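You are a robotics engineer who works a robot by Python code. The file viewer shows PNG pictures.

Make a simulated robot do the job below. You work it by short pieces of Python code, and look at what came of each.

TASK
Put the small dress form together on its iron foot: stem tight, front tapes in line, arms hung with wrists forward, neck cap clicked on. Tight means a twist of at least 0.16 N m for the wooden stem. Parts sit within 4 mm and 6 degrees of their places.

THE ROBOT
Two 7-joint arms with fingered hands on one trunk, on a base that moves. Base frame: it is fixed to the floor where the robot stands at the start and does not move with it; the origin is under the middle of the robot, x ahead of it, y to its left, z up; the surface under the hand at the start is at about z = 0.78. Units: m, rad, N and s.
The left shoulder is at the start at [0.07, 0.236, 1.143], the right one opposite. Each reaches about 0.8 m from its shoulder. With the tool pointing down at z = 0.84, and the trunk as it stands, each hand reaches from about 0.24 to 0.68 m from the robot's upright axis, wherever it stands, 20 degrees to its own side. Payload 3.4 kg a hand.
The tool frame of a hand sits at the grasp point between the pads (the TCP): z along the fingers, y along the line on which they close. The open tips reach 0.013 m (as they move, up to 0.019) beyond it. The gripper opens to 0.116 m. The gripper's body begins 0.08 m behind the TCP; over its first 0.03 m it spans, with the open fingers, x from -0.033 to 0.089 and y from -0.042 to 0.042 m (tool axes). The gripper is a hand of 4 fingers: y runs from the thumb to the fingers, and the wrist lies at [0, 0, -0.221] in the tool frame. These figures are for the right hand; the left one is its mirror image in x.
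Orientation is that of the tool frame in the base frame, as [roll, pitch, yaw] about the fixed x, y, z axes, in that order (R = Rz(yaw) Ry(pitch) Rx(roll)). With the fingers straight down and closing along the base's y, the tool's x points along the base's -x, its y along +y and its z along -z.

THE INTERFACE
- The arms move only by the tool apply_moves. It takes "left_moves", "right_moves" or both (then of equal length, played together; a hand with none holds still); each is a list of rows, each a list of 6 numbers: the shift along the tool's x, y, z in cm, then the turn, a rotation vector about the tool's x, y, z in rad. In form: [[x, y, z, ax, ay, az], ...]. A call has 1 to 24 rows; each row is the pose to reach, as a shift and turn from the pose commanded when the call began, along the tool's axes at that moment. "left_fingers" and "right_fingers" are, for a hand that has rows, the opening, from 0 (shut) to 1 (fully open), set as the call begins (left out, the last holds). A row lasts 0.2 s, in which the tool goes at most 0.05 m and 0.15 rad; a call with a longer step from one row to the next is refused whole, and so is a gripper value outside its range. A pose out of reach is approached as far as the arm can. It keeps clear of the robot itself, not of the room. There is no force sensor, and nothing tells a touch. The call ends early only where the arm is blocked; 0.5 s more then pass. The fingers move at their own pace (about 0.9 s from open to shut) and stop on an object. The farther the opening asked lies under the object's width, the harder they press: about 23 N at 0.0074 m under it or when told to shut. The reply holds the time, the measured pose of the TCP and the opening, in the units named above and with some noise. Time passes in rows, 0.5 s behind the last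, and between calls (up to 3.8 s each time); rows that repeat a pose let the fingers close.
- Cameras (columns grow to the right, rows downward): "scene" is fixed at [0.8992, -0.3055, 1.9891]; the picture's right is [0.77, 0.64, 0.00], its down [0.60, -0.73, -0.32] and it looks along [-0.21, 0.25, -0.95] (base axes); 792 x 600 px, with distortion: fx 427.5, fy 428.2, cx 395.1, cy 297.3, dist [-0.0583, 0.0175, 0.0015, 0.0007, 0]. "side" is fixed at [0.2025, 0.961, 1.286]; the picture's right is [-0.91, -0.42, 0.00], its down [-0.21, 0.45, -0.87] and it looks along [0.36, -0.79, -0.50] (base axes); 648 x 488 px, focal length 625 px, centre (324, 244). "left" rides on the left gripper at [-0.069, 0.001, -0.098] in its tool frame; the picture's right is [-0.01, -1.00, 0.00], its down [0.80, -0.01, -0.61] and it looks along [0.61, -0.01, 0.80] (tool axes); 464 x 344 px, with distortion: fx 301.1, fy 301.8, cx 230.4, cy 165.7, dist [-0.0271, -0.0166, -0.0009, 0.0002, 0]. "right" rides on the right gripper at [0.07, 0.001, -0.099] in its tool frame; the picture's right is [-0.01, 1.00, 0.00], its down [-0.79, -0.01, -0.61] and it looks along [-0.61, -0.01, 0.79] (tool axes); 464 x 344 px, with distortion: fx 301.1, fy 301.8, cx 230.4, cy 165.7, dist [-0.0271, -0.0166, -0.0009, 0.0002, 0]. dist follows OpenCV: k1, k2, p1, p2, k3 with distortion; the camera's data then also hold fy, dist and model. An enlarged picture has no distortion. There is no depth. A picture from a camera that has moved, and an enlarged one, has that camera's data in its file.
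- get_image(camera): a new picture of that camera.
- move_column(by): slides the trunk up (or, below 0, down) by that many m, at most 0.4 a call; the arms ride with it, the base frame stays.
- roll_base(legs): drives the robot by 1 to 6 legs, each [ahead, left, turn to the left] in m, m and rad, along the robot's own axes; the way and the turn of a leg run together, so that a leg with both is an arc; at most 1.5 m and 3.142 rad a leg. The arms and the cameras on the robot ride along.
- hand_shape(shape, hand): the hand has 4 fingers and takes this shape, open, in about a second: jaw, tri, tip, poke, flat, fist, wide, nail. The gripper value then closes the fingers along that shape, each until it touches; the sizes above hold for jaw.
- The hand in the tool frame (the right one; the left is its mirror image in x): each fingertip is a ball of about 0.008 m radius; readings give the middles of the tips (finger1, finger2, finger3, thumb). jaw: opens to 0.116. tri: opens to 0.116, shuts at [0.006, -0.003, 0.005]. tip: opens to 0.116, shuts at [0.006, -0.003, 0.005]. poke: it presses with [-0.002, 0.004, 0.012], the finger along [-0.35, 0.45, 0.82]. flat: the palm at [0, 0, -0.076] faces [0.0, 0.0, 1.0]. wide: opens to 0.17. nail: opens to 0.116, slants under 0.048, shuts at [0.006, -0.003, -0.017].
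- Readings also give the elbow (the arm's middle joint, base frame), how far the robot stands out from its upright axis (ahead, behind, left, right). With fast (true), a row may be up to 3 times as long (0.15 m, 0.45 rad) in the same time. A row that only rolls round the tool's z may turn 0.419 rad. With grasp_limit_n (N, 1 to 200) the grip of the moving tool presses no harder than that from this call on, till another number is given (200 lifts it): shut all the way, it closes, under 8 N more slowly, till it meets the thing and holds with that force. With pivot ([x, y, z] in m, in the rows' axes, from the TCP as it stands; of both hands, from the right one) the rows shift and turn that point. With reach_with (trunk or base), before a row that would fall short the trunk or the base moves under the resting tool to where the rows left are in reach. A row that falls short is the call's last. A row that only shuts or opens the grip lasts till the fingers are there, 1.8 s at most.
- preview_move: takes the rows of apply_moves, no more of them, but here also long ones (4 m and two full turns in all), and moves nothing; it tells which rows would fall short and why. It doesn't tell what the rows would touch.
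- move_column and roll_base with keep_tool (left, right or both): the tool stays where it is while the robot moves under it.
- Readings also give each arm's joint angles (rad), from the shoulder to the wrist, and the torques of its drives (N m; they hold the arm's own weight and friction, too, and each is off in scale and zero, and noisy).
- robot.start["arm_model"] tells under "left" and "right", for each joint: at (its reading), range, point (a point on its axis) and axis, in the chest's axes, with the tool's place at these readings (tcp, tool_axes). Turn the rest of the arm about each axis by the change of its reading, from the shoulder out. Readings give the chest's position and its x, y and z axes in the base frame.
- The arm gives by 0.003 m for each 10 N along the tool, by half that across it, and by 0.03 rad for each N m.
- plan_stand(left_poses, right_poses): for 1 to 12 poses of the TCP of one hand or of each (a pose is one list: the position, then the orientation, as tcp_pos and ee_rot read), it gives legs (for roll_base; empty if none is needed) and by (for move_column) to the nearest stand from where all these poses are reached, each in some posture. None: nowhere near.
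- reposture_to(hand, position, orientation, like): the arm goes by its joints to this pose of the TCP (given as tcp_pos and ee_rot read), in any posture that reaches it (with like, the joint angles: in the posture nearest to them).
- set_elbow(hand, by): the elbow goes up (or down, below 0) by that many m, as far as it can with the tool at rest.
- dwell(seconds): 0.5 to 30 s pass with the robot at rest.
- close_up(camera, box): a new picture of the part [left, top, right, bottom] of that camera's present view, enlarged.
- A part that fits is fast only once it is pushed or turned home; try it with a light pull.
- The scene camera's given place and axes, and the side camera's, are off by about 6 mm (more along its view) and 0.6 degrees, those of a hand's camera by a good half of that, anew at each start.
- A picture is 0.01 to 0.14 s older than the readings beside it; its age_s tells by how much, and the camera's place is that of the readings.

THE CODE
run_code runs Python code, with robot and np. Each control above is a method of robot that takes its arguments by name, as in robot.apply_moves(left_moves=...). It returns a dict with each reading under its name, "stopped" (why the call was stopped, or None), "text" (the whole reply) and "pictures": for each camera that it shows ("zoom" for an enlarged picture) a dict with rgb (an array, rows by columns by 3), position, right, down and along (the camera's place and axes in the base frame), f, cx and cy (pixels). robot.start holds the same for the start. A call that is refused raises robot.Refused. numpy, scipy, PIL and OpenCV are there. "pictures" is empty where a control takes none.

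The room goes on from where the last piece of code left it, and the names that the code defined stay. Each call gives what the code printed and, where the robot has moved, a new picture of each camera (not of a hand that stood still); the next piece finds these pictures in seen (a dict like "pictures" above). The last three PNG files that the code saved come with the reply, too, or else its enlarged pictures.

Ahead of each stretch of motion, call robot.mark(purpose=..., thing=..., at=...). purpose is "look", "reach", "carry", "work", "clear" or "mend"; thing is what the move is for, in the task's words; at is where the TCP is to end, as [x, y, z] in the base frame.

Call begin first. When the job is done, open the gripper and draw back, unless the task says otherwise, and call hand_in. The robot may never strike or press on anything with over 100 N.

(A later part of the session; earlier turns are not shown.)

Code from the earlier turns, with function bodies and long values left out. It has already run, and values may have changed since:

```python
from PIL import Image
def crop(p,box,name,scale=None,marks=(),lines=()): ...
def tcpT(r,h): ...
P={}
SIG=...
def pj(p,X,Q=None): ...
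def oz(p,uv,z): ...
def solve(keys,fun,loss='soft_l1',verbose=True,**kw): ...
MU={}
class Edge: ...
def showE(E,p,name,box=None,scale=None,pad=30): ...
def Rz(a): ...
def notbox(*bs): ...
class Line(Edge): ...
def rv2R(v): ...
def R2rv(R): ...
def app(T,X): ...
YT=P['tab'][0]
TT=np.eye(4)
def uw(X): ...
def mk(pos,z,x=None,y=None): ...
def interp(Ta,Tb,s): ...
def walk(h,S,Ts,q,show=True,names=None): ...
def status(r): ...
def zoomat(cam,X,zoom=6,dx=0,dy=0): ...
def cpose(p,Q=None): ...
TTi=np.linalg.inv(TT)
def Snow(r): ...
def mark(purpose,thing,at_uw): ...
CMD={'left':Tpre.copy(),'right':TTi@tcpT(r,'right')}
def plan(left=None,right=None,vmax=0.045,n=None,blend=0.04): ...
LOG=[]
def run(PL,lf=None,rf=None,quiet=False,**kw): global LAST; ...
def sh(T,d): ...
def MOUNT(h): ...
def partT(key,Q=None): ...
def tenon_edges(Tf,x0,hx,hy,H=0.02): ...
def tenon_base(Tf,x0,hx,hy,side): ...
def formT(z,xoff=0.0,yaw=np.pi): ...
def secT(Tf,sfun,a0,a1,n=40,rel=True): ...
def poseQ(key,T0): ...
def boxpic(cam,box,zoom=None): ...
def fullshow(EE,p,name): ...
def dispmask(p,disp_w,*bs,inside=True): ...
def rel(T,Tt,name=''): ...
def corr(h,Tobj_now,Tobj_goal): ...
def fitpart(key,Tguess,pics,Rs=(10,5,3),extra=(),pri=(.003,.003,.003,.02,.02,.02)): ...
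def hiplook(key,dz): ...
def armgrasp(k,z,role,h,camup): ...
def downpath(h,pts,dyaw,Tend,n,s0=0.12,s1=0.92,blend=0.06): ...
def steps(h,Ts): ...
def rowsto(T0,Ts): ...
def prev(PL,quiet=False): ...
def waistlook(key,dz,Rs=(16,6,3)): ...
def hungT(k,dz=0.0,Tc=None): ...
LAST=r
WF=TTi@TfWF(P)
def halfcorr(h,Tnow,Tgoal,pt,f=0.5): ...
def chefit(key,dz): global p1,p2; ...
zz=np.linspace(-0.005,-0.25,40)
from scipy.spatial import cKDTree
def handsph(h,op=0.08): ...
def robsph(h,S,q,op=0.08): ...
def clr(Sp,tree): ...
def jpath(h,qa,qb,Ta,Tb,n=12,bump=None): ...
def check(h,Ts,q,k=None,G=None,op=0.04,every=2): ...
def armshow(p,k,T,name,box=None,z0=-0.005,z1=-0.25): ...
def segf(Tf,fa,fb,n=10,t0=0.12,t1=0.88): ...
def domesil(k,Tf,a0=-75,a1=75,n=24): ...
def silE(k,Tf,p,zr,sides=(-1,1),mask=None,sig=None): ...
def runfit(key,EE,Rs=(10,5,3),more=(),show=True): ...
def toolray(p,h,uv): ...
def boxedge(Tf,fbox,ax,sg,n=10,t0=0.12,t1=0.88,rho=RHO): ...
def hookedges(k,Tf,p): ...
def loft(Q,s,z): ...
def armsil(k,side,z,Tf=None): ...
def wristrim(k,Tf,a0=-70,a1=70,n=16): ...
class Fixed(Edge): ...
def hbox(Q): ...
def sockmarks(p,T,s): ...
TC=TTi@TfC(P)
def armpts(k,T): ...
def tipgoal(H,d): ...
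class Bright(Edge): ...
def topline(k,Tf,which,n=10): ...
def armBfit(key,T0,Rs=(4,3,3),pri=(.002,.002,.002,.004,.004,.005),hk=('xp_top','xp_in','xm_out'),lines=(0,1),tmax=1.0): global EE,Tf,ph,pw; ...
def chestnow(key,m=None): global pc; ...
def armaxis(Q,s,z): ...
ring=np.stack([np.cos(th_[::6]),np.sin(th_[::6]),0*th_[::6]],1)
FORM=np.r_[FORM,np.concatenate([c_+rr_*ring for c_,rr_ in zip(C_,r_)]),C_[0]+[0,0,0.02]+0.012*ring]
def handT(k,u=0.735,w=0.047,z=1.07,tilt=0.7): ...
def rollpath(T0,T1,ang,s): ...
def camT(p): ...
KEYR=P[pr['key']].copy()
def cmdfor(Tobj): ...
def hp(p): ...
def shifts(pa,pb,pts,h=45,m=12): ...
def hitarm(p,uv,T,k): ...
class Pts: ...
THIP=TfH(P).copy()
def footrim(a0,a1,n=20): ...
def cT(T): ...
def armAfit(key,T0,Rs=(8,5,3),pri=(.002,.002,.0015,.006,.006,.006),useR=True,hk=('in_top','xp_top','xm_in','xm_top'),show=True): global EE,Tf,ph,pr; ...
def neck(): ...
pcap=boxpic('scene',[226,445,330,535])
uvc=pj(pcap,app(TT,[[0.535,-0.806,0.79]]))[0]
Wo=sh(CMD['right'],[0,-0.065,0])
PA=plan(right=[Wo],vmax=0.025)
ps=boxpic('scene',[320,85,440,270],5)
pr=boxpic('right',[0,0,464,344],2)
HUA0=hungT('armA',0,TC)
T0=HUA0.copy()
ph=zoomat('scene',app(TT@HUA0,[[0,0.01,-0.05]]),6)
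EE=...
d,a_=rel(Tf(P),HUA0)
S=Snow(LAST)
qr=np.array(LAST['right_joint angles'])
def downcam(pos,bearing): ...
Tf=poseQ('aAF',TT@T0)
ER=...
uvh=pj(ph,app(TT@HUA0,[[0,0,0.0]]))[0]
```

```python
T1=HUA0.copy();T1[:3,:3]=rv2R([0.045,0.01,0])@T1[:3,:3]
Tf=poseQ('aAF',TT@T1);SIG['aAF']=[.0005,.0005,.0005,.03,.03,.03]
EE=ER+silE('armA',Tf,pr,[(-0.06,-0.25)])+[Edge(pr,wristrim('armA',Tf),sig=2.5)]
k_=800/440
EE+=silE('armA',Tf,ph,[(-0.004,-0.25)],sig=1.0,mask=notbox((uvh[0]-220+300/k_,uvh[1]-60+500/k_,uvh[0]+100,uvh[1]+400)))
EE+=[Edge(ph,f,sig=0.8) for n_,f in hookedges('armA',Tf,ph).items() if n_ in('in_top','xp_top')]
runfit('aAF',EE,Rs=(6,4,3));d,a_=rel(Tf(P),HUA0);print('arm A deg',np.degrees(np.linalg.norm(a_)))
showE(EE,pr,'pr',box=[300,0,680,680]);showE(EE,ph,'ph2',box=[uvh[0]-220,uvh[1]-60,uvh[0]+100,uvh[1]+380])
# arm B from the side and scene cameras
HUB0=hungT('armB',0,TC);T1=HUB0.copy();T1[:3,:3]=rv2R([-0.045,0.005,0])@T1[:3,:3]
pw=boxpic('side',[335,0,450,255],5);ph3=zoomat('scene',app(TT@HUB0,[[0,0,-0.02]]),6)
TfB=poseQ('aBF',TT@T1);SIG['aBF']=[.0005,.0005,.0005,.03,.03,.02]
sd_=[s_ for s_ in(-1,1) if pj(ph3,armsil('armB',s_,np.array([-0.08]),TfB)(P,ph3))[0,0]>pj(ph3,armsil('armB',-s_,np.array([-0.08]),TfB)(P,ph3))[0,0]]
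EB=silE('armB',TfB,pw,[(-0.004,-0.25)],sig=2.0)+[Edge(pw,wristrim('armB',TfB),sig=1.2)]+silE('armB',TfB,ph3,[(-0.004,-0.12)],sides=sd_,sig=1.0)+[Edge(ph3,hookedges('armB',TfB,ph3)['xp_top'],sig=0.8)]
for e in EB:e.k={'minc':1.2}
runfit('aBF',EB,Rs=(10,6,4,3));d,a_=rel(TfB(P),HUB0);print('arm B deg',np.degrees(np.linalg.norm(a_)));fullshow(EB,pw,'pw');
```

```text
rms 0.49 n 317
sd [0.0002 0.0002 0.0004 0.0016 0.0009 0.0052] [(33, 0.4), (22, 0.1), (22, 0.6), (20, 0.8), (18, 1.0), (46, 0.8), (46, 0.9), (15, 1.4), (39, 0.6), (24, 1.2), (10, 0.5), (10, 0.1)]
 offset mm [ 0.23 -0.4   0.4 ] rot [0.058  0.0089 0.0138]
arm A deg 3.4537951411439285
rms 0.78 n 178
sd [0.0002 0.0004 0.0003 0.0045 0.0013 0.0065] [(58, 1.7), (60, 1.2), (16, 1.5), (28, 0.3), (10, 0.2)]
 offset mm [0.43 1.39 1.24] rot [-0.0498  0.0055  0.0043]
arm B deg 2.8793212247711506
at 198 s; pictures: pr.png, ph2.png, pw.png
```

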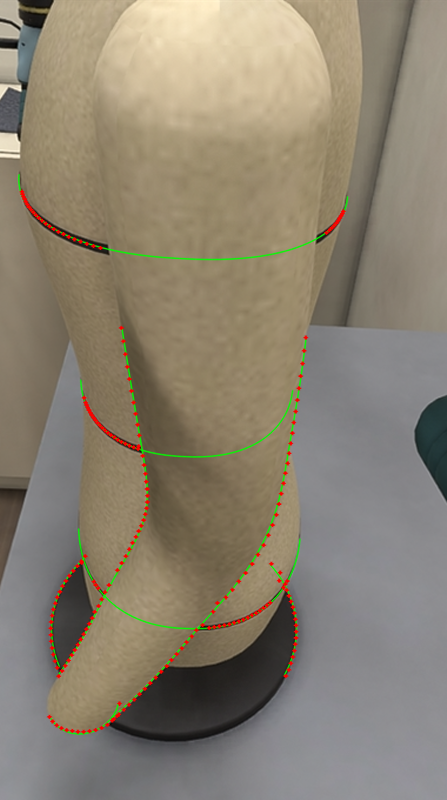

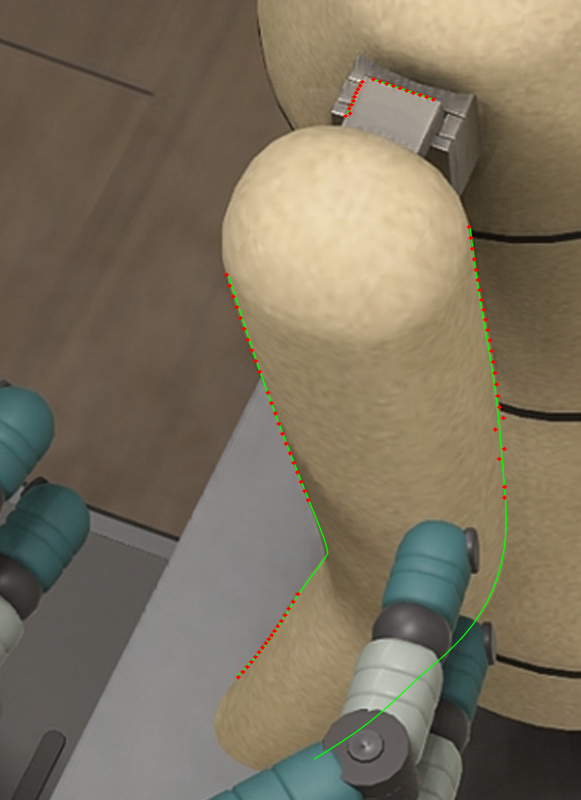

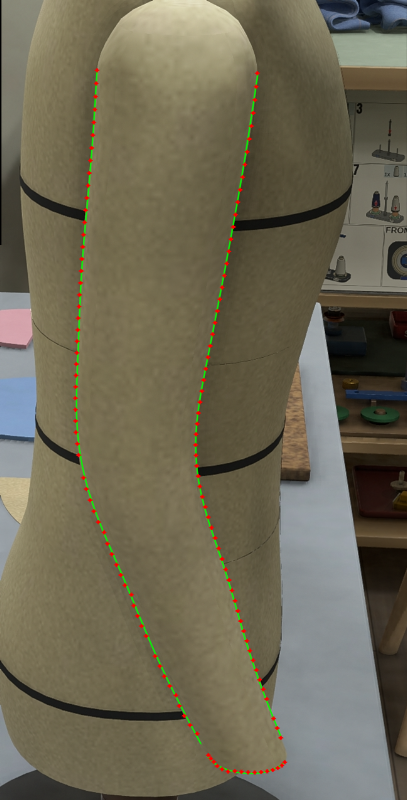

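```python
C_,r_=armpts('armA',HUA0);FORM=np.r_[FORM,np.concatenate([c_+rr_*ring for c_,rr_ in zip(C_,r_)]),C_[0]+[0,0,0.02]+0.012*ring];TREE=cKDTree(FORM)
ql=np.array(LAST['left_joint angles'])
print([[float(x) for x in clr(robsph('left',sh(S,[0,dw,0]),ql,0.08),TREE)] for dw in(-0.1,-0.2,-0.27)])
def rollw(dw,du=0.0):
    global LAST
    b0=np.array(LAST['robot x, y, heading']);dh=b0[2]-YT
    r=robot.roll_base(legs=[[float(du*np.cos(dh)+dw*np.sin(dh)),float(dw*np.cos(dh)-du*np.sin(dh)),0.0]]);LAST=r;LOG.append({k:v for k,v in r.items() if k!='pictures'})
    b1=np.array(r['robot x, y, heading'])
    def B(b_):
        T=np.eye(4);T[:3,:3]=Rz(b_[2]);T[:2,3]=b_[:2];return TTi@T
    D=B(b1)@np.linalg.inv(B(b0))
    for h in CMD:
        CMD[h]=D@CMD[h];Tm=TTi@tcpT(r,h);print(h,'meas-cmd mm',np.round(1000*(Tm[:3,3]-CMD[h][:3,3]),1),'rot',np.round(R2rv(Tm[:3,:3]@CMD[h][:3,:3].T),4))
    status(r);print([l for l in r['text'].split('\n') if not l.startswith(('t:','left_','right_','trunk travel','chest '))]);return r
mark("reach","neck cap",[0.535,-0.806,0.81])
r=rollw(-0.27)
r=robot.hand_shape(shape='tri',hand='right');LAST=r;print(r['right_fingertips'],r['right_width'],r['right_shape'])
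```

```text
[[0.176, 13.0, 0.494, 0.138], [0.098, 13.0, 0.494, 0.138], [0.067, 12.0, 0.494, 0.138]]
left meas-cmd mm [ 0.9 -6.9 -0.8] rot [-0.0042 -0.0019 -0.0098]
right meas-cmd mm [-5.3 -8.2  1.3] rot [-0.0044  0.0018 -0.0012]
left uwz [0.3487 0.2655 0.9292] z [ 0.008 -0.003 -1.   ] y [-0.042 -0.999  0.003] w 0.0781 q [-0.941, 0.279, 0.82, 2.229, 0.782, -1.567, -2.011] tq [-3.84, 3.15, 3.83, 4.03, -0.05, -0.15, 0.0]
right uwz [ 0.4946 -0.4181  1.1406] z [ 0.002  1.    -0.016] y [ 0.997 -0.001  0.076] w 0.0783 q [-0.614, 0.813, 0.375, 2.014, 2.433, -1.478, -0.122] tq [1.9, 5.67, 4.32, 4.0, 1.0, -0.06, -0.02]
t 199.8 stopped None chest [ 0.201 -0.201  1.338] hd 0.0061
['robot x, y, heading: [0.2542, -0.1286, 0.321]', 'stands out: [0.363, 0.263, 0.54, 0.512]']
[[0.0191, 0.0654, 0.0054], [-0.0187, 0.0662, 0.0054], [-0.0192, -0.0657, 0.0052], [0.0187, -0.0656, 0.0053]] 0.116 tri
at 201 s; pictures: scene, right, left, side
```

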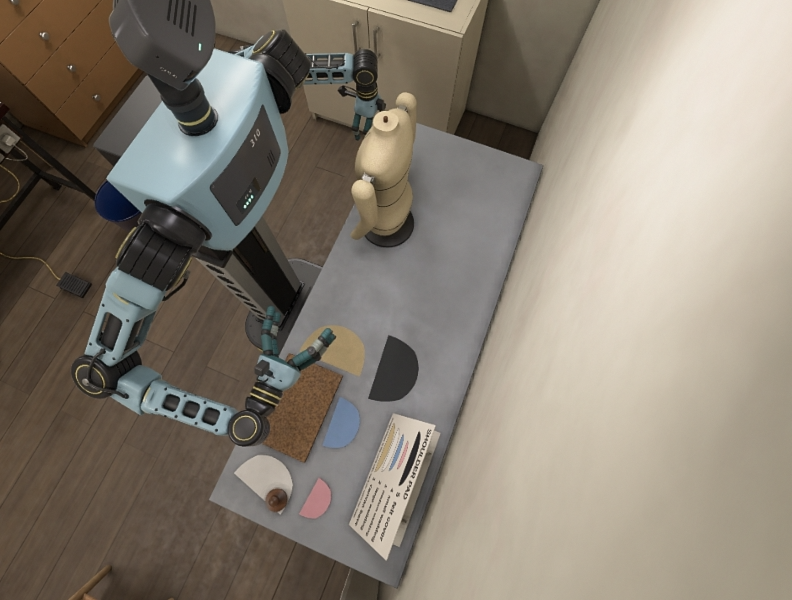

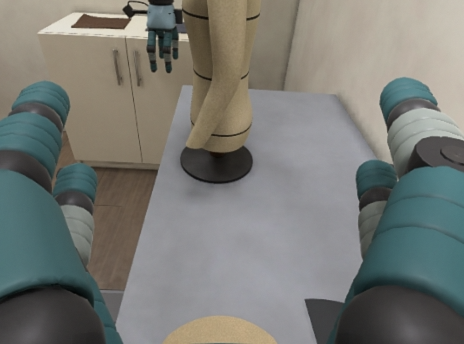

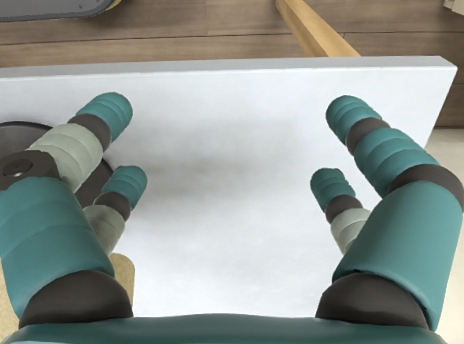

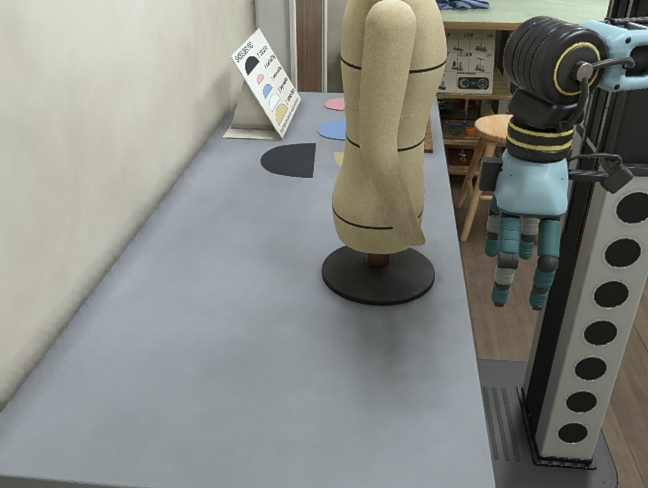

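```python
for h in CMD: CMD[h]=TTi@tcpT(LAST,h)
S=Snow(LAST);Si=np.linalg.inv(S);qr=np.array(LAST['right_joint angles'])
THV=downcam([0.533,-0.800,0.885],135)
Wm=interp(CMD['right'],THV,0.6);Wm[:3,3]=[0.53,-0.68,1.01]
PL=plan(right=[Wm,THV],vmax=0.046,blend=0.1);print(len(PL['right']),steps('right',PL['right']))
check('right',PL['right'],qr,op=0.1,every=3)
if prev(PL):
    r=run(PL,rf=0.55);print(r['right_fingertips'])
    pr=boxpic('right',[0,0,464,344],2);Image.fromarray(pr['rgb']).save('pr.png')
    prc=zoomat('right',app(TT,[[0.535,-0.806,0.80]]),3);Image.fromarray(prc['rgb']).save('prc.png')
```

```text
15 (np.float64(0.038), np.float64(0.131))
0 [ 0.497 -0.433  1.134] [-0.6   0.84  0.39  1.98  2.42 -1.51 -0.14] [0.308, 12.0, 0.316, 0.308]  
3 [ 0.51  -0.528  1.086] [-0.56  1.1   0.39  1.7   2.31 -1.66 -0.39] [0.387, 12.0, 0.299, 0.27]  
6 [ 0.523 -0.627  1.036] [-0.47  1.34  0.21  1.45  2.15 -1.64 -0.73] [0.41, 28.0, 0.285, 0.22]  
9 [ 0.531 -0.713  0.974] [-0.25  1.39 -0.07  1.32  1.87 -1.47 -0.96] [0.409, 28.0, 0.281, 0.166]  
12 [ 0.533 -0.782  0.904] [-0.22  1.33 -0.18  1.28  1.53 -1.17 -1.04] [0.407, 28.0, 0.287, 0.108]  
14 [ 0.533 -0.8    0.885] [-0.21  1.3  -0.22  1.26  1.42 -1.08 -1.05] [0.406, 28.0, 0.29, 0.093]  
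every row is in reach
NOTE ["right joints allow a turn about the tool's z of: [5.236, -1.92]"]
left uwz [0.3496 0.2624 0.9312] z [ 0.007  0.    -1.   ] y [-0.042 -0.999 -0.001] w 0.0781 q [-0.942, 0.281, 0.822, 2.231, 0.784, -1.571, -2.011] tq [-3.35, 3.72, 4.08, 3.79, -0.07, -0.08, -0.03]
right uwz [ 0.5345 -0.7999  0.8856] z [ 0.     0.003 -1.   ] y [0.707 0.708 0.003] w 0.0648 q [-0.243, 1.203, -0.066, 1.264, 1.307, -1.169, -1.07] tq [4.24, 11.78, 5.17, 2.08, 0.13, 0.05, 0.03]
t 204.8 stopped None chest [ 0.203 -0.206  1.338] hd 0.0061
right meas-cmd mm [1.5 0.1 0.6] rot [ 0.0032 -0.0004  0.0009]
[[0.0192, 0.0407, 0.0056], [-0.0185, 0.0405, 0.0047], [-0.0197, -0.0389, 0.0043], [0.0194, -0.0404, 0.005]]
at 205 s; pictures: scene, right, side, pr.png, prc.png
```

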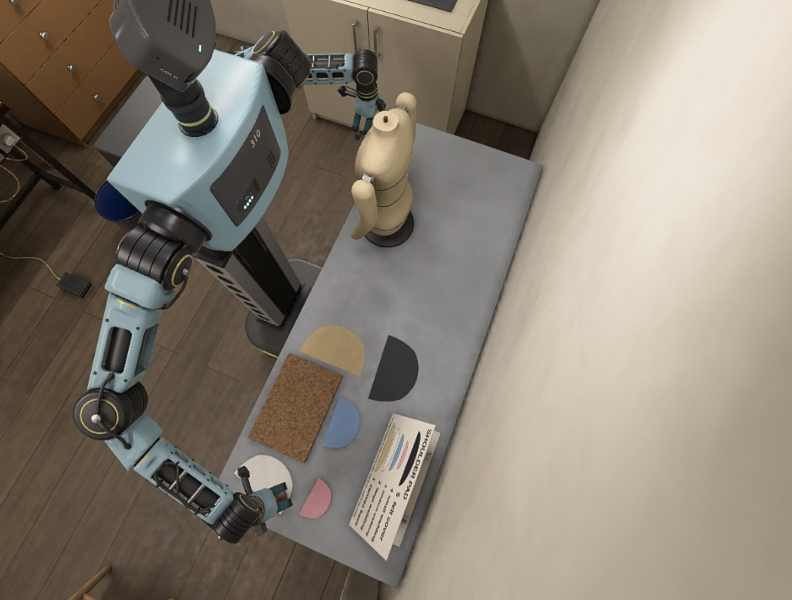

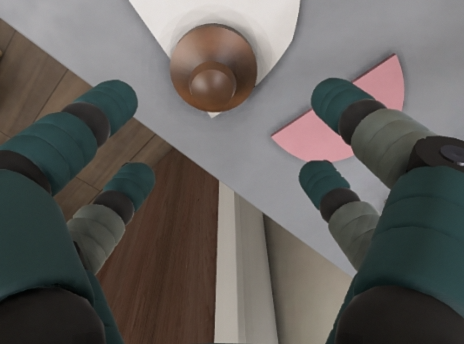

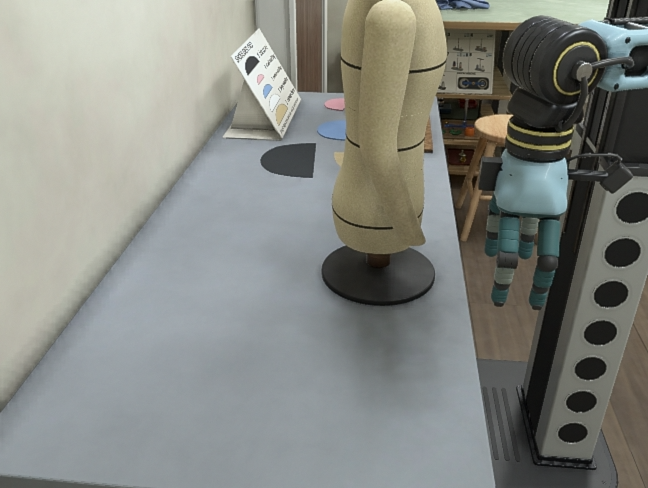

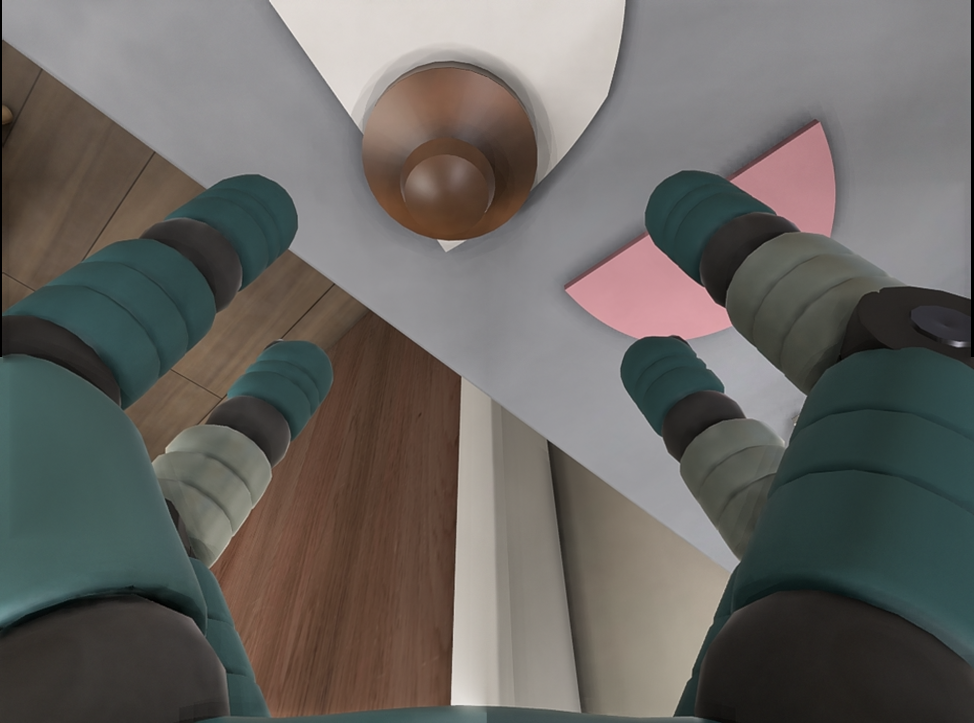

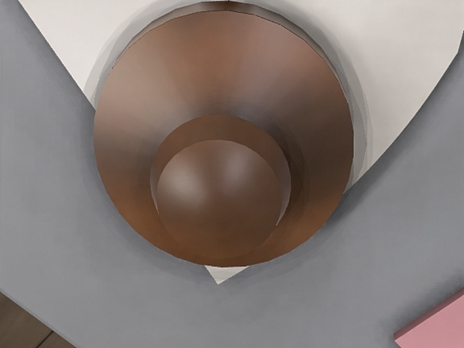

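```python
prc=boxpic('right',[160,15,270,125],6);print(prc['rgb'].shape,prc['f'])
P[prc['key']]=np.array([0,0.002,0.002,0,0,0.]);MU[prc['key']]=P[prc['key']].copy();SIG[prc['key']]=[.004]*3+[.003]*3
crop(prc,[0,0,prc['rgb'].shape[1],prc['rgb'].shape[0]],'prc',scale=1.2);
```

```text
(670, 666, 3) 1806.6000000000001
at 205 s; pictures: prc.png
```

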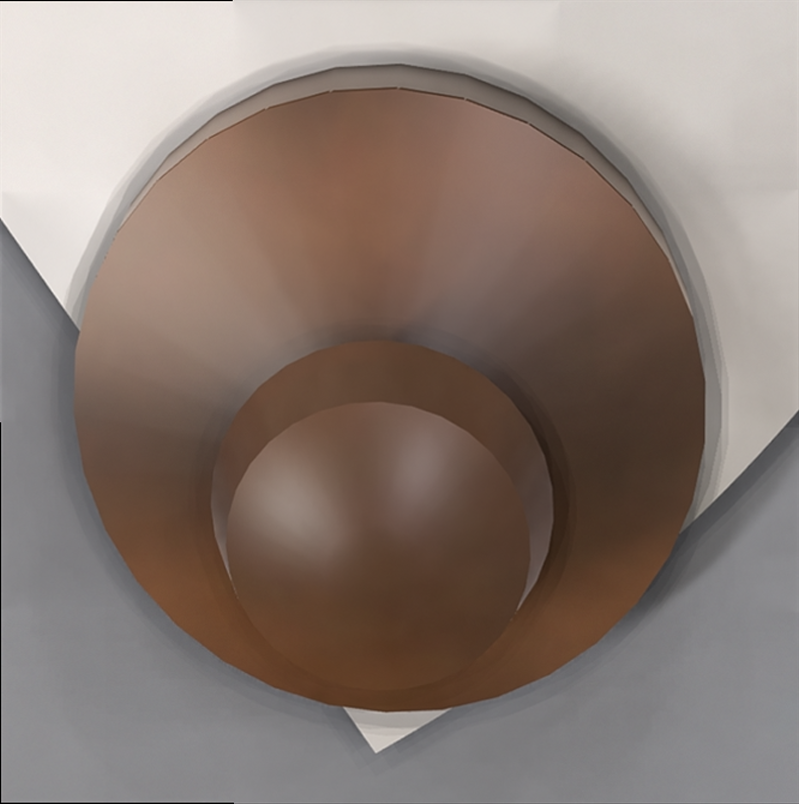

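```python
pr['key']=prc['key']
TIE=[((412,459),(446,251)),((535,454),(565,289)),((666,213),(819,120)),((496,265),(609,96))]
P['tie']=np.concatenate([oz(pcap,a_,0.783) for a_,b_ in TIE]);MU['tie']=P['tie'].copy();SIG['tie']=[.01,.01,.002]*4
def tieres(Q):
    X=Q['tie'].reshape(-1,3);return [(pj(pcap,X,Q)-[a_ for a_,b_ in TIE])/1.0,(pj(pr,X,Q)-[b_ for a_,b_ in TIE])/1.5]
solve(['tie',prc['key']],tieres);print(P[prc['key']],np.round(uw(P['tie'].reshape(-1,3)),4))
c0=oz(pcap,(388,364),0.79)
P['cap']=np.r_[c0[:2],0.03,0.783,0.03,0.790,0.015,0.810,0.013,0.818];SIG.pop('cap',None)
def capc(i,a0=-180,a1=180,n=48,Tf=None):
    th=np.radians(np.linspace(a0,a1,n))
    def f(Q,p):
        q=Q['cap'];o=np.array(p['position']);a_=np.arctan2(o[1]-q[1],o[0]-q[0]);return np.stack([q[0]+q[2+2*i]*np.cos(a_+th),q[1]+q[2+2*i]*np.sin(a_+th),q[3+2*i]+0*th],1)
    return f
# first by points read off the pictures
k2=220/800
def sc_(x,y): return (uvc[0]-110+x*k2,uvc[1]-110+y*k2)
H1={1:[(398,88),(75,380),(705,400),(390,712),(160,180),(630,205),(170,620),(620,610)],0:[(398,64),(270,92),(520,95)],2:[(380,340),(211,500),(553,500),(270,380),(500,385)],3:[(378,402),(227,540),(530,550),(378,690),(275,440),(485,445)]}
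H2={1:[(97,440),(340,686),(605,380),(380,124),(165,215),(560,205),(545,575)],0:[(622,370),(560,180),(595,245)],2:[(438,410),(320,283),(400,315),(415,505)],3:[(173,440),(290,310),(399,425),(280,558)]}
def ptres(Q):
    R=[]
    for p_,H_,cv,sg in((prc,H1,lambda x,y:(x/1.2,y/1.2),2.0),(pcap,H2,sc_,0.7)):
        for i,L in H_.items():
            uv=pj(p_,capc(i,n=721)(Q,p_),Q);t=np.gradient(uv,axis=0);t/=np.linalg.norm(t,axis=1,keepdims=True)
            for x,y in L:
                m=np.array(cv(x,y));j=np.argmin(np.linalg.norm(uv-m,axis=1));R.append(((m-uv[j])@[t[j,1],-t[j,0]])/sg)
    q=Q['cap'];return [np.array(R),np.array([(q[2]-q[4])/0.0005])]+tieres(Q)
SD=solve(['cap','tie',prc['key']],ptres);print(np.round(uw(np.r_[P['cap'][:2],0]),4),np.round(P['cap'][2:],4),np.round(SD['cap'],4),P[prc['key']],np.round(P['tie'][2::3],4))
crop(prc,[0,0,prc['rgb'].shape[1],prc['rgb'].shape[0]],'prc',scale=1.2,lines=[pj(prc,capc(i)(P,prc)) for i in range(4)])
crop(pcap,[uvc[0]-110,uvc[1]-110,uvc[0]+110,uvc[1]+110],'pcap2',lines=[pj(pcap,capc(i)(P,pcap)) for i in range(4)]);
```

```text
rms 0.17 n 34
[-0.0018  0.0017  0.0005 -0.0001  0.0002 -0.0002] [[ 0.5547 -0.8364  0.7834]
 [ 0.5992 -0.8167  0.7826]
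 [ 0.6097 -0.7172  0.7821]
 [ 0.5543 -0.7603  0.7838]]
rms 0.95 n 75
[ 0.5308 -0.8076  0.    ] [0.028  0.7845 0.028  0.7924 0.014  0.8115 0.012  0.8197] [0.0002 0.0003 0.0005 0.0026 0.0001 0.0013 0.0001 0.0013 0.0001 0.0012] [-0.0019  0.0013 -0.0006  0.0009  0.0004 -0.0028] [0.7829 0.7825 0.7826 0.7838]
at 205 s; pictures: prc.png, pcap2.png
```

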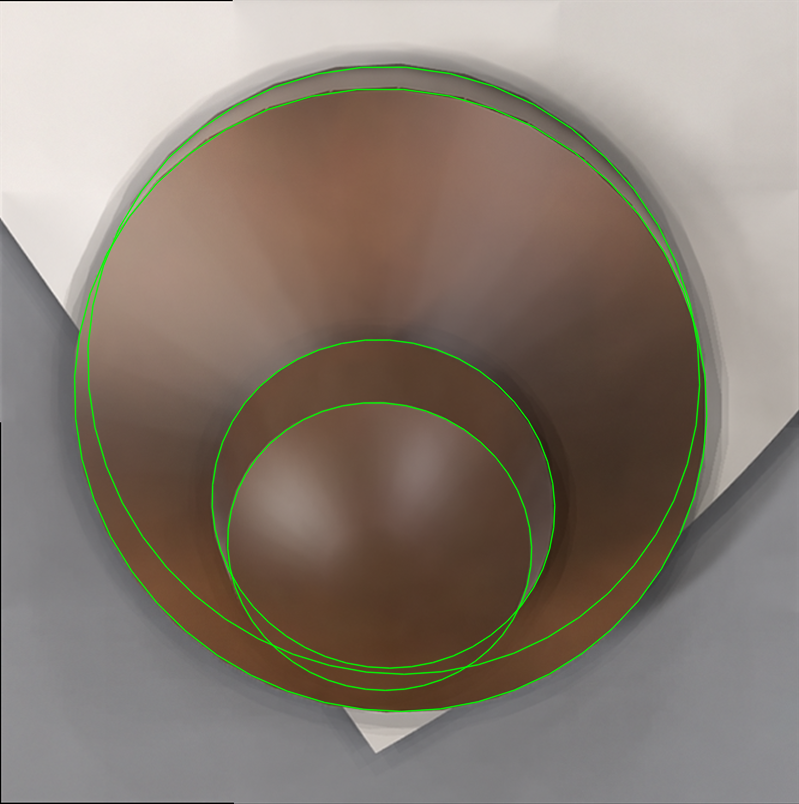

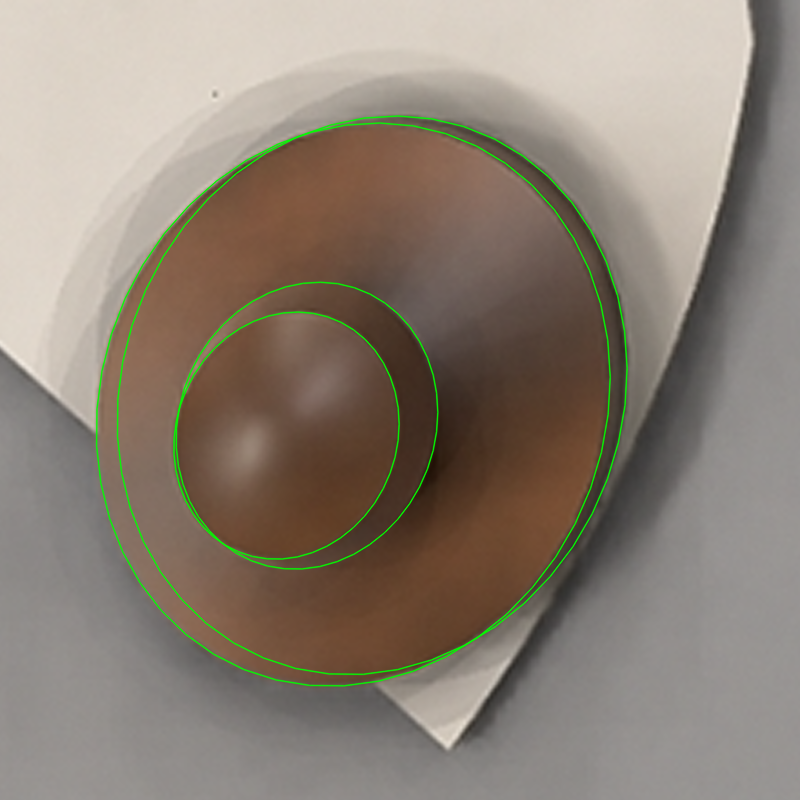

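```python
M0=MOUNT('right');M0i=np.linalg.inv(M0)
def ballsil(j,tipsT,a0,a1,n=16):
    th=np.radians(np.linspace(a0,a1,n))
    def f(Q,p):
        q=Q['tipoff'];c_=app(M0i,np.array(tipsT[j])+q[:3]);d=np.linalg.norm(c_);e=c_/d;ex=np.array([1.,0,0])-e*e[0];ex/=np.linalg.norm(ex);ey=np.cross(e,ex);rr_=q[3]
        X=c_-e*rr_**2/d+rr_*np.sqrt(1-rr_**2/d**2)*(np.cos(th)[:,None]*ex+np.sin(th)[:,None]*ey)
        return app(camTQ(p,Q),X)
    return f
def camTQ(p,Q):
    R,o=cpose(p,Q);T=np.eye(4);T[:3,:3]=R.T;T[:3,3]=o;return T
P['tipoff']=np.array([0.002,-0.002,-0.001,0.0085]);MU['tipoff']=P['tipoff'].copy();SIG['tipoff']=[.005,.005,.005,.001]
tp=np.array([[0.019,0.0404,0.0048],[-0.019,0.0404,0.0048],[-0.019,-0.0404,0.0045],[0.019,-0.0404,0.0045]])
ET=[Edge(pr,ballsil(0,tp,130,270),sig=1.0),Edge(pr,ballsil(1,tp,135,240),sig=1.0),Edge(pr,ballsil(2,tp,-60,45),sig=1.0),Edge(pr,ballsil(3,tp,-90,50),sig=1.0)]
for R in(10,5,3):
    for e in ET:e.meas(R)
    SD=solve(['tipoff'],lambda Q:[e.res(Q) for e in ET],verbose=R==3)
print(P['tipoff'],SD['tipoff'])
showE(ET,pr,'pr',box=[150,130,800,480])
def toolTrue(p):
    """tool pose from the fitted hand camera, shifted so that the fingertips are where the readings say"""
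    T=camT(p)@M0i;T[:3,3]+=T[:3,:3]@P['tipoff'][:3];return T
Tt=TTi@toolTrue(pr);print('true-read',np.round(1000*(Tt[:3,3]-(TTi@tcpT(LAST,'right'))[:3,3]),2))
KN=uw(np.r_[P['cap'][:2],P['cap'][7]]);print('knob in tool',np.round(app(np.linalg.inv(Tt),KN),4))
```

```text
rms 0.93 n 68
[-0.0004 -0.0027  0.0045  0.0079] [0.0001 0.     0.0003 0.0001]
true-read [ 0.23 -0.47 -2.62]
knob in tool [-0.0024 -0.0084  0.0714]
at 205 s; pictures: pr.png
```

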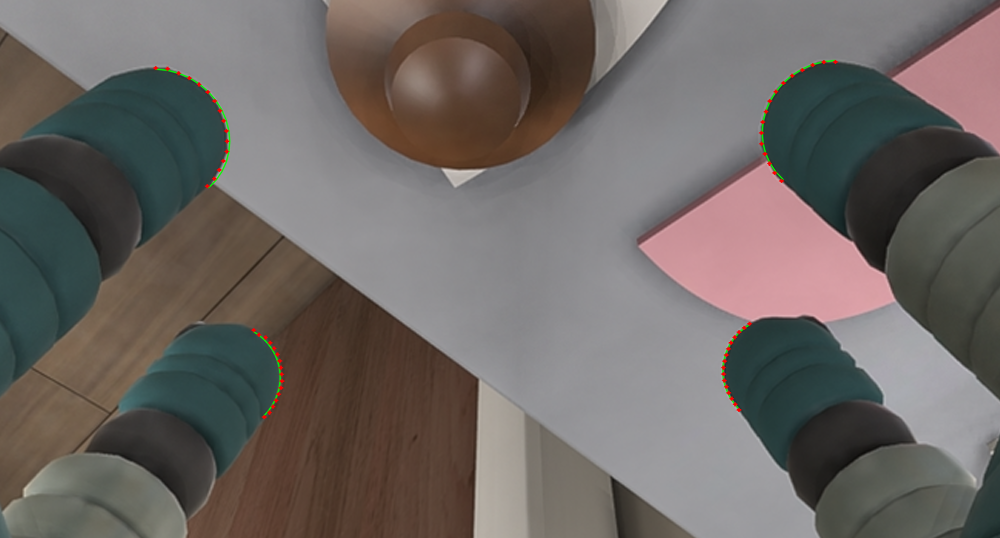

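```python
Dm=np.eye(4);Dm[:3,3]=[-0.0214,-0.0084,0.0685];TG=CMD['right']@Dm
Dm2=np.eye(4);Dm2[:3,3]=[-0.02,-0.008,0.035]
PL=plan(right=[CMD['right']@Dm2,TG],vmax=0.022,blend=0.02)
if prev(PL):
    mark("reach","neck cap",TG[:3,3])
    r=run(PL,rf=0.45);print(r['right_fingertips'])
    pr=boxpic('right',[0,0,464,344],2);P[pr['key']]=P[prc['key']].copy();MU[pr['key']]=P[prc['key']].copy();SIG[pr['key']]=[.003]*3+[.002]*3
    crop(pr,[200,50,780,500],'pr',lines=[pj(pr,capc(i)(P,pr)) for i in range(4)]);
```

```text
every row is in reach
NOTE ["right joints allow a turn about the tool's z of: [4.538, -1.571]"]
left uwz [0.3498 0.2625 0.9312] z [ 0.007  0.    -1.   ] y [-0.042 -0.999 -0.001] w 0.0781 q [-0.942, 0.279, 0.822, 2.231, 0.784, -1.569, -2.011] tq [-3.43, 4.16, 4.0, 3.7, -0.08, -0.07, -0.05]
right uwz [ 0.542  -0.8193  0.818 ] z [ 0.003 -0.002 -1.   ] y [0.706 0.708 0.001] w 0.0515 q [0.131, 0.972, -0.253, 0.834, 1.161, -1.121, -1.307] tq [5.4, 10.84, 3.3, 2.67, -0.02, 0.1, 0.03]
t 206.4 stopped None chest [ 0.204 -0.206  1.338] hd 0.0061
right meas-cmd mm [-0.2  1.8  1.5] rot [-0.0017 -0.0025  0.0009]
[[0.019, 0.0346, 0.0052], [-0.0193, 0.0339, 0.0055], [-0.0187, -0.0342, 0.0051], [0.0191, -0.0342, 0.0052]]
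at 206 s; pictures: scene, right, side, pr.png
```

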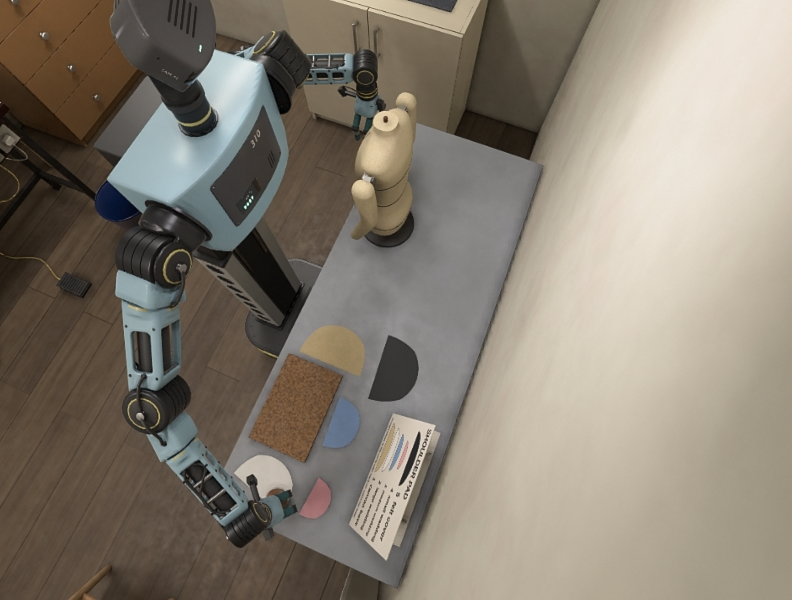

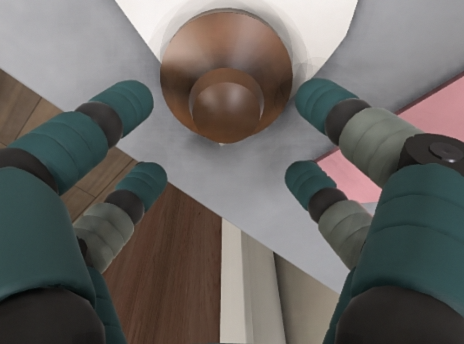

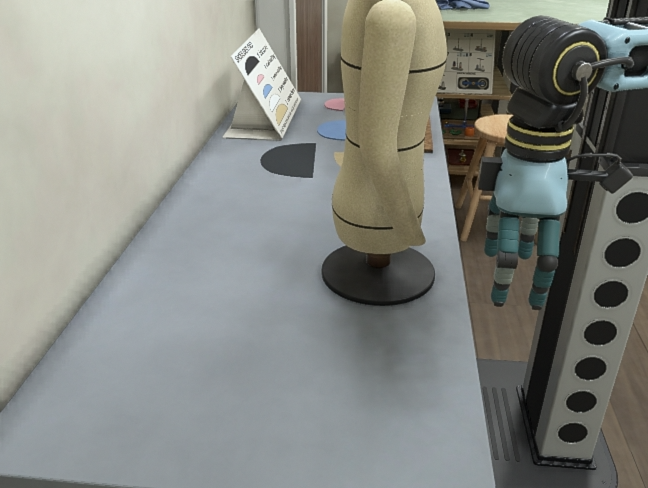

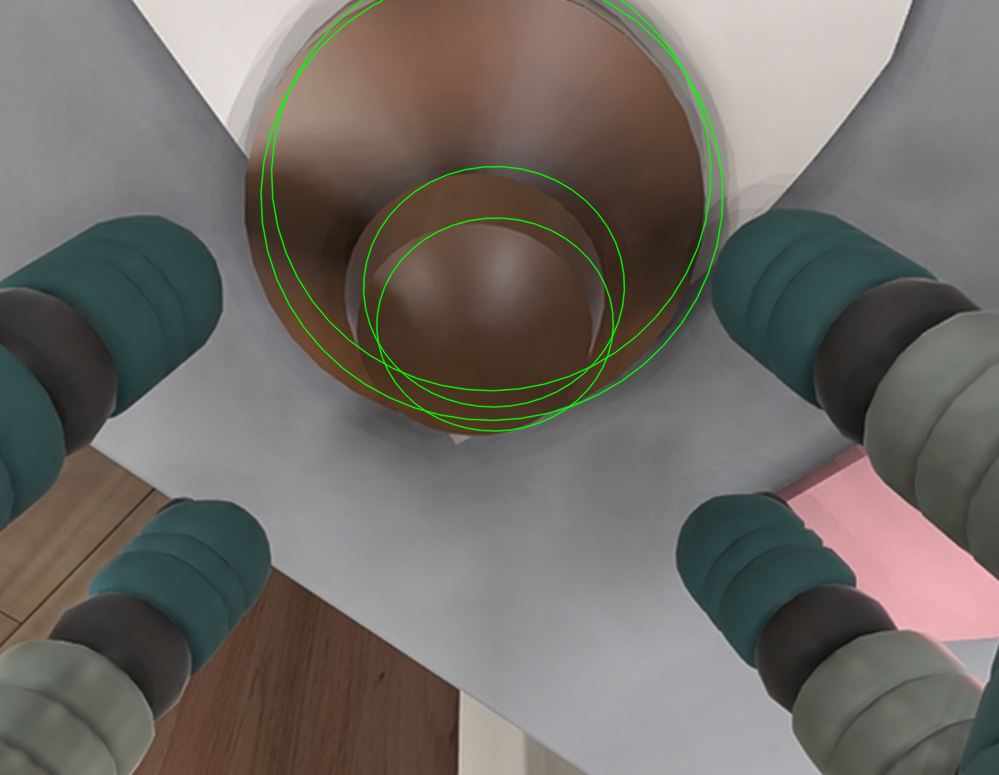

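```python
prz=boxpic('right',[145,0,310,150],4);prz['key']=pr['key']
EE=[Edge(prz,capc(1,-125,125,50),sig=2),Edge(prz,capc(2,-95,95,30),sig=2),Edge(prz,capc(3,-90,90,30),sig=2),Edge(prz,capc(0,-40,40,14),sig=2)]
P[pr['key']]=P[prc['key']]+[0.002,-0.0007,0,0,0,0]
for R in(10,6,4):
    for e in EE:e.meas(R)
    SD=solve([pr['key']],lambda Q:[e.res(Q) for e in EE],verbose=R==4)
print(P[pr['key']],SD[pr['key']]);fullshow(EE,prz,'pr')
Tt=TTi@toolTrue(pr);print('true-read',np.round(1000*(Tt[:3,3]-(TTi@tcpT(LAST,'right'))[:3,3]),2))
print('knob in tool',np.round(app(np.linalg.inv(Tt),KN),4))
```

```text
rms 0.36 n 129
[ 0.0001  0.0006 -0.001   0.0019 -0.0001 -0.0031] [0.0002 0.0002 0.0002 0.0014 0.0016 0.0018]
true-read [ 0.65 -1.13 -2.25]
knob in tool [0.0175 0.0006 0.0042]
at 206 s; pictures: pr.png
```

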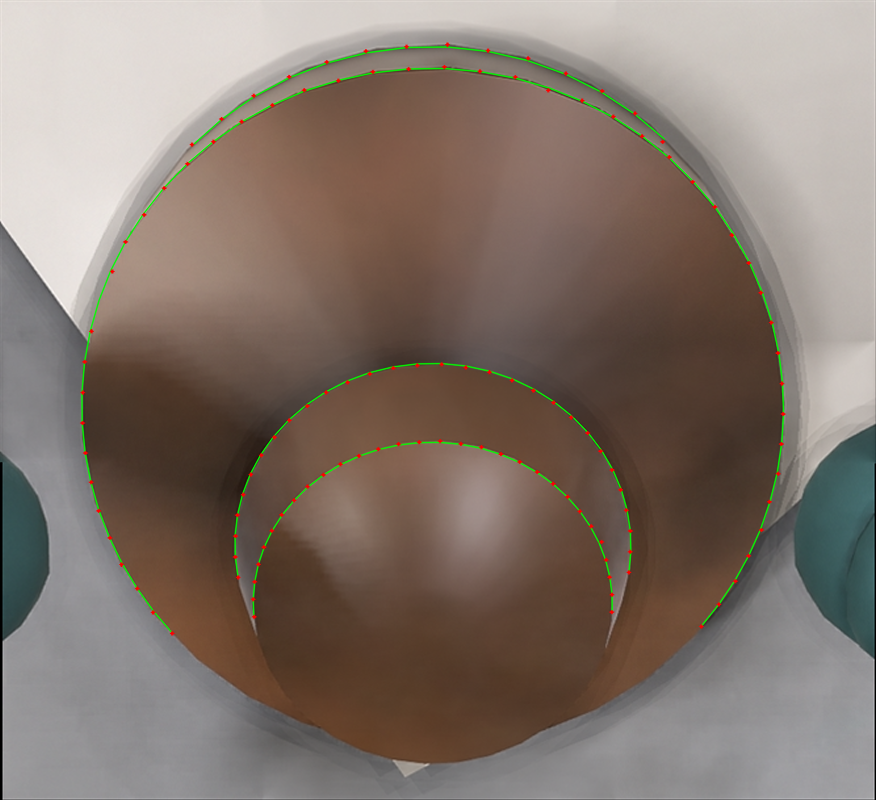

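```python
Dm=np.eye(4);Dm[:3,3]=[-0.0015,0.0006,0.0005];TG=CMD['right']@Dm
r=run({'right':[TG,TG.copy(),TG.copy()]},rf=0.17);print(r['right_fingertips'])
pr=boxpic('right',[0,0,464,344],2);P[pr['key']]=P[prz['key']].copy()
crop(pr,[200,0,780,500],'pr',lines=[pj(pr,capc(i)(P,pr)) for i in range(4)]);
```

```text
NOTE ["right joints allow a turn about the tool's z of: [4.538, -1.571]"]
left uwz [0.3498 0.2624 0.9312] z [ 0.007  0.    -1.   ] y [-0.042 -0.999 -0.001] w 0.0781 q [-0.942, 0.281, 0.822, 2.231, 0.784, -1.571, -2.011] tq [-3.43, 3.68, 4.12, 3.84, -0.05, -0.06, -0.03]
right uwz [ 0.5434 -0.8219  0.8177] z [ 0.003 -0.002 -1.   ] y [0.706 0.708 0.001] w 0.0221 q [0.154, 0.963, -0.258, 0.806, 1.154, -1.119, -1.323] tq [5.62, 11.85, 3.44, 2.44, 0.03, 0.02, 0.0]
t 207.6 stopped None chest [ 0.204 -0.206  1.338] hd 0.0061
right meas-cmd mm [-0.2 -0.2  1.7] rot [-0.0017 -0.0025  0.0009]
[[0.019, 0.0187, 0.0047], [-0.0193, 0.0061, -0.0006], [-0.0183, -0.0066, -0.0009], [0.0188, -0.0181, 0.0044]]
at 208 s; pictures: scene, right, side, pr.png
```

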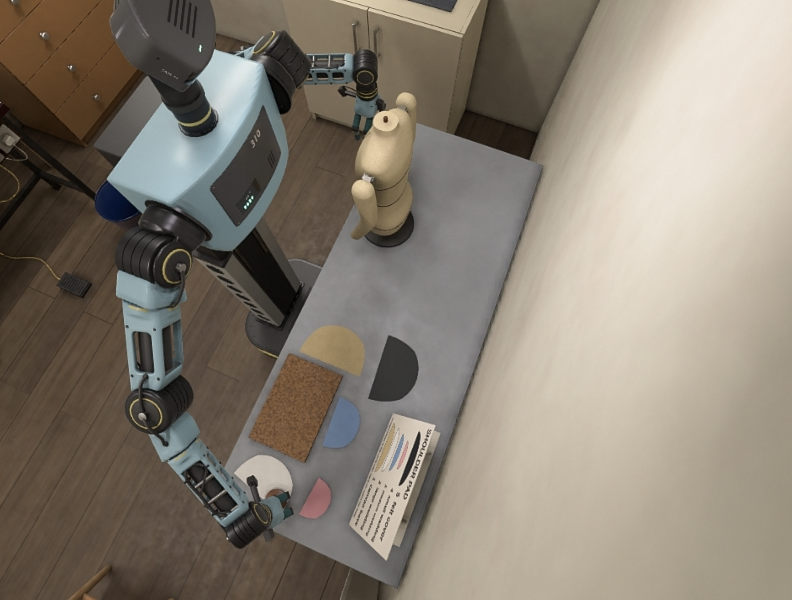

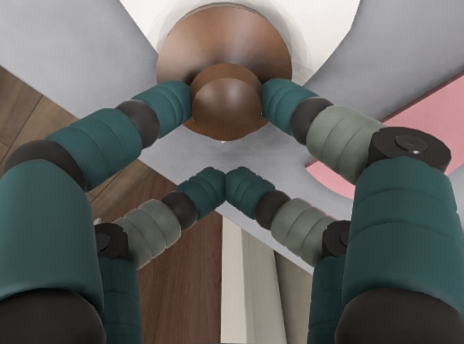

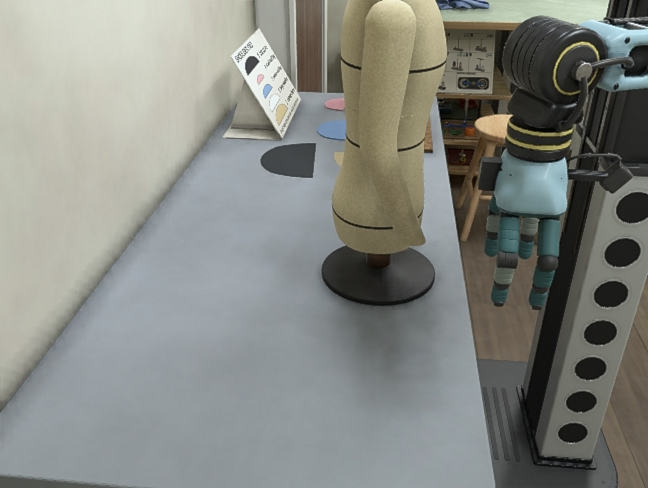

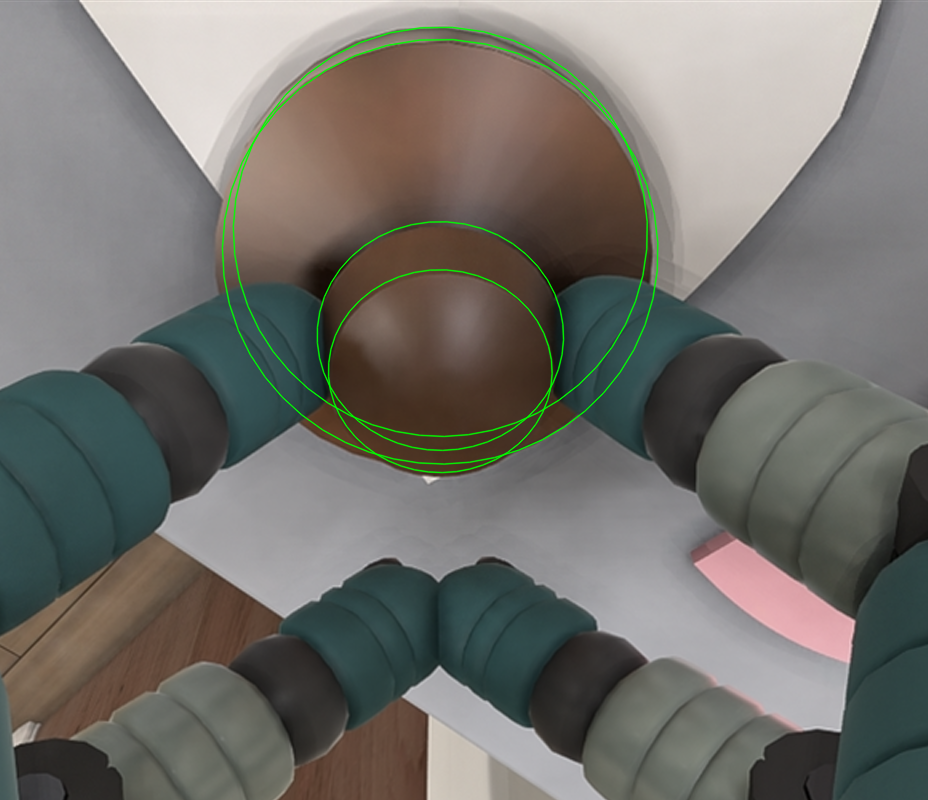

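```python
mark("carry","neck cap",[0.4955,0.047,1.275])
PL=plan(right=[sh(CMD['right'],[0,0,0.05])],vmax=0.015)
r=run(PL);print(r['right_fingertips'])
CAPH=np.array([0.0,0.008,0.027,0.0352]);CAPR=np.array([0.028,0.028,0.014,0.012])
def capT(Tf,i,a0,a1,n=30):
    th=np.radians(np.linspace(a0,a1,n))
    def f(Q,p):
        T=Tf(Q);o=(np.array(p['position'])-T[:3,3])@T[:3,:3];a_=np.arctan2(o[1],o[0]);return app(T,np.stack([CAPR[i]*np.cos(a_+th),CAPR[i]*np.sin(a_+th),CAPH[i]+0*th],1))
    return f
def capinhand(key,guess=None,Rs=(14,8,5,4)):
    global prz,EE
    prz=boxpic('right',[145,0,310,150],4);P[prz['key']]=np.zeros(6);Tt=toolTrue(prz)
    G=np.eye(4);G[:3,:3]=np.diag([1.,-1,-1]);G[:3,3]=[0.019,0,0.0312]
    Tf=poseQ(key,Tt@(G if guess is None else guess));SIG[key]=[.003]*3+[.1,.1,.001]
    EE=[Edge(prz,capT(Tf,1,-95,95,40),sig=2),Edge(prz,capT(Tf,2,-55,55,20),sig=2),Edge(prz,capT(Tf,3,-60,60,20),sig=2),Edge(prz,capT(Tf,0,-35,35,14),sig=2)]
    for R in Rs:
        for e in EE:e.meas(R)
        SD=solve([key],lambda Q:[e.res(Q) for e in EE],verbose=R==Rs[-1])
    G=np.linalg.inv(Tt)@Tf(P);print('cap base in tool',np.round(G[:3,3],4),'axis',np.round(G[:3,2],4),'knob',np.round(app(G,[0,0,0.027]),4),'sd',np.round(SD[key],4));fullshow(EE,prz,'pr');return G
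GC=capinhand('cap1')
pcap2=boxpic('scene',[226,445,330,535]);Image.fromarray(pcap2['rgb']).save('pcap.png')
```

```text
NOTE ["right joints allow a turn about the tool's z of: [4.363, -1.745]"]
left uwz [0.3497 0.2623 0.9312] z [ 0.007  0.    -1.   ] y [-0.042 -0.999 -0.001] w 0.0781 q [-0.942, 0.281, 0.822, 2.231, 0.784, -1.571, -2.011] tq [-3.37, 3.44, 4.12, 3.73, -0.05, -0.08, -0.03]
right uwz [ 0.5445 -0.8204  0.8658] z [ 0.003 -0.002 -1.   ] y [0.706 0.708 0.001] w 0.0206 q [-0.019, 1.103, -0.168, 1.052, 1.232, -1.19, -1.201] tq [5.76, 11.5, 4.36, 1.97, 0.06, 0.01, -0.01]
t 209.5 stopped None chest [ 0.203 -0.206  1.338] hd 0.0061
right meas-cmd mm [ 0.9  1.3 -0.2] rot [-0.0017 -0.0025  0.0009]
[[0.0188, 0.0194, 0.0055], [-0.0188, 0.01, 0.0018], [-0.0189, -0.011, 0.0017], [0.0194, -0.0191, 0.0053]]
rms 0.39 n 87
cap base in tool [0.0199 0.0004 0.0307] axis [-0.0093  0.0034 -1.    ] knob [0.0196 0.0005 0.0037] sd [0.0001 0.0001 0.0003 0.0026 0.0034 0.001 ]
at 209 s; pictures: scene, right, side, pr.png, pcap.png
```

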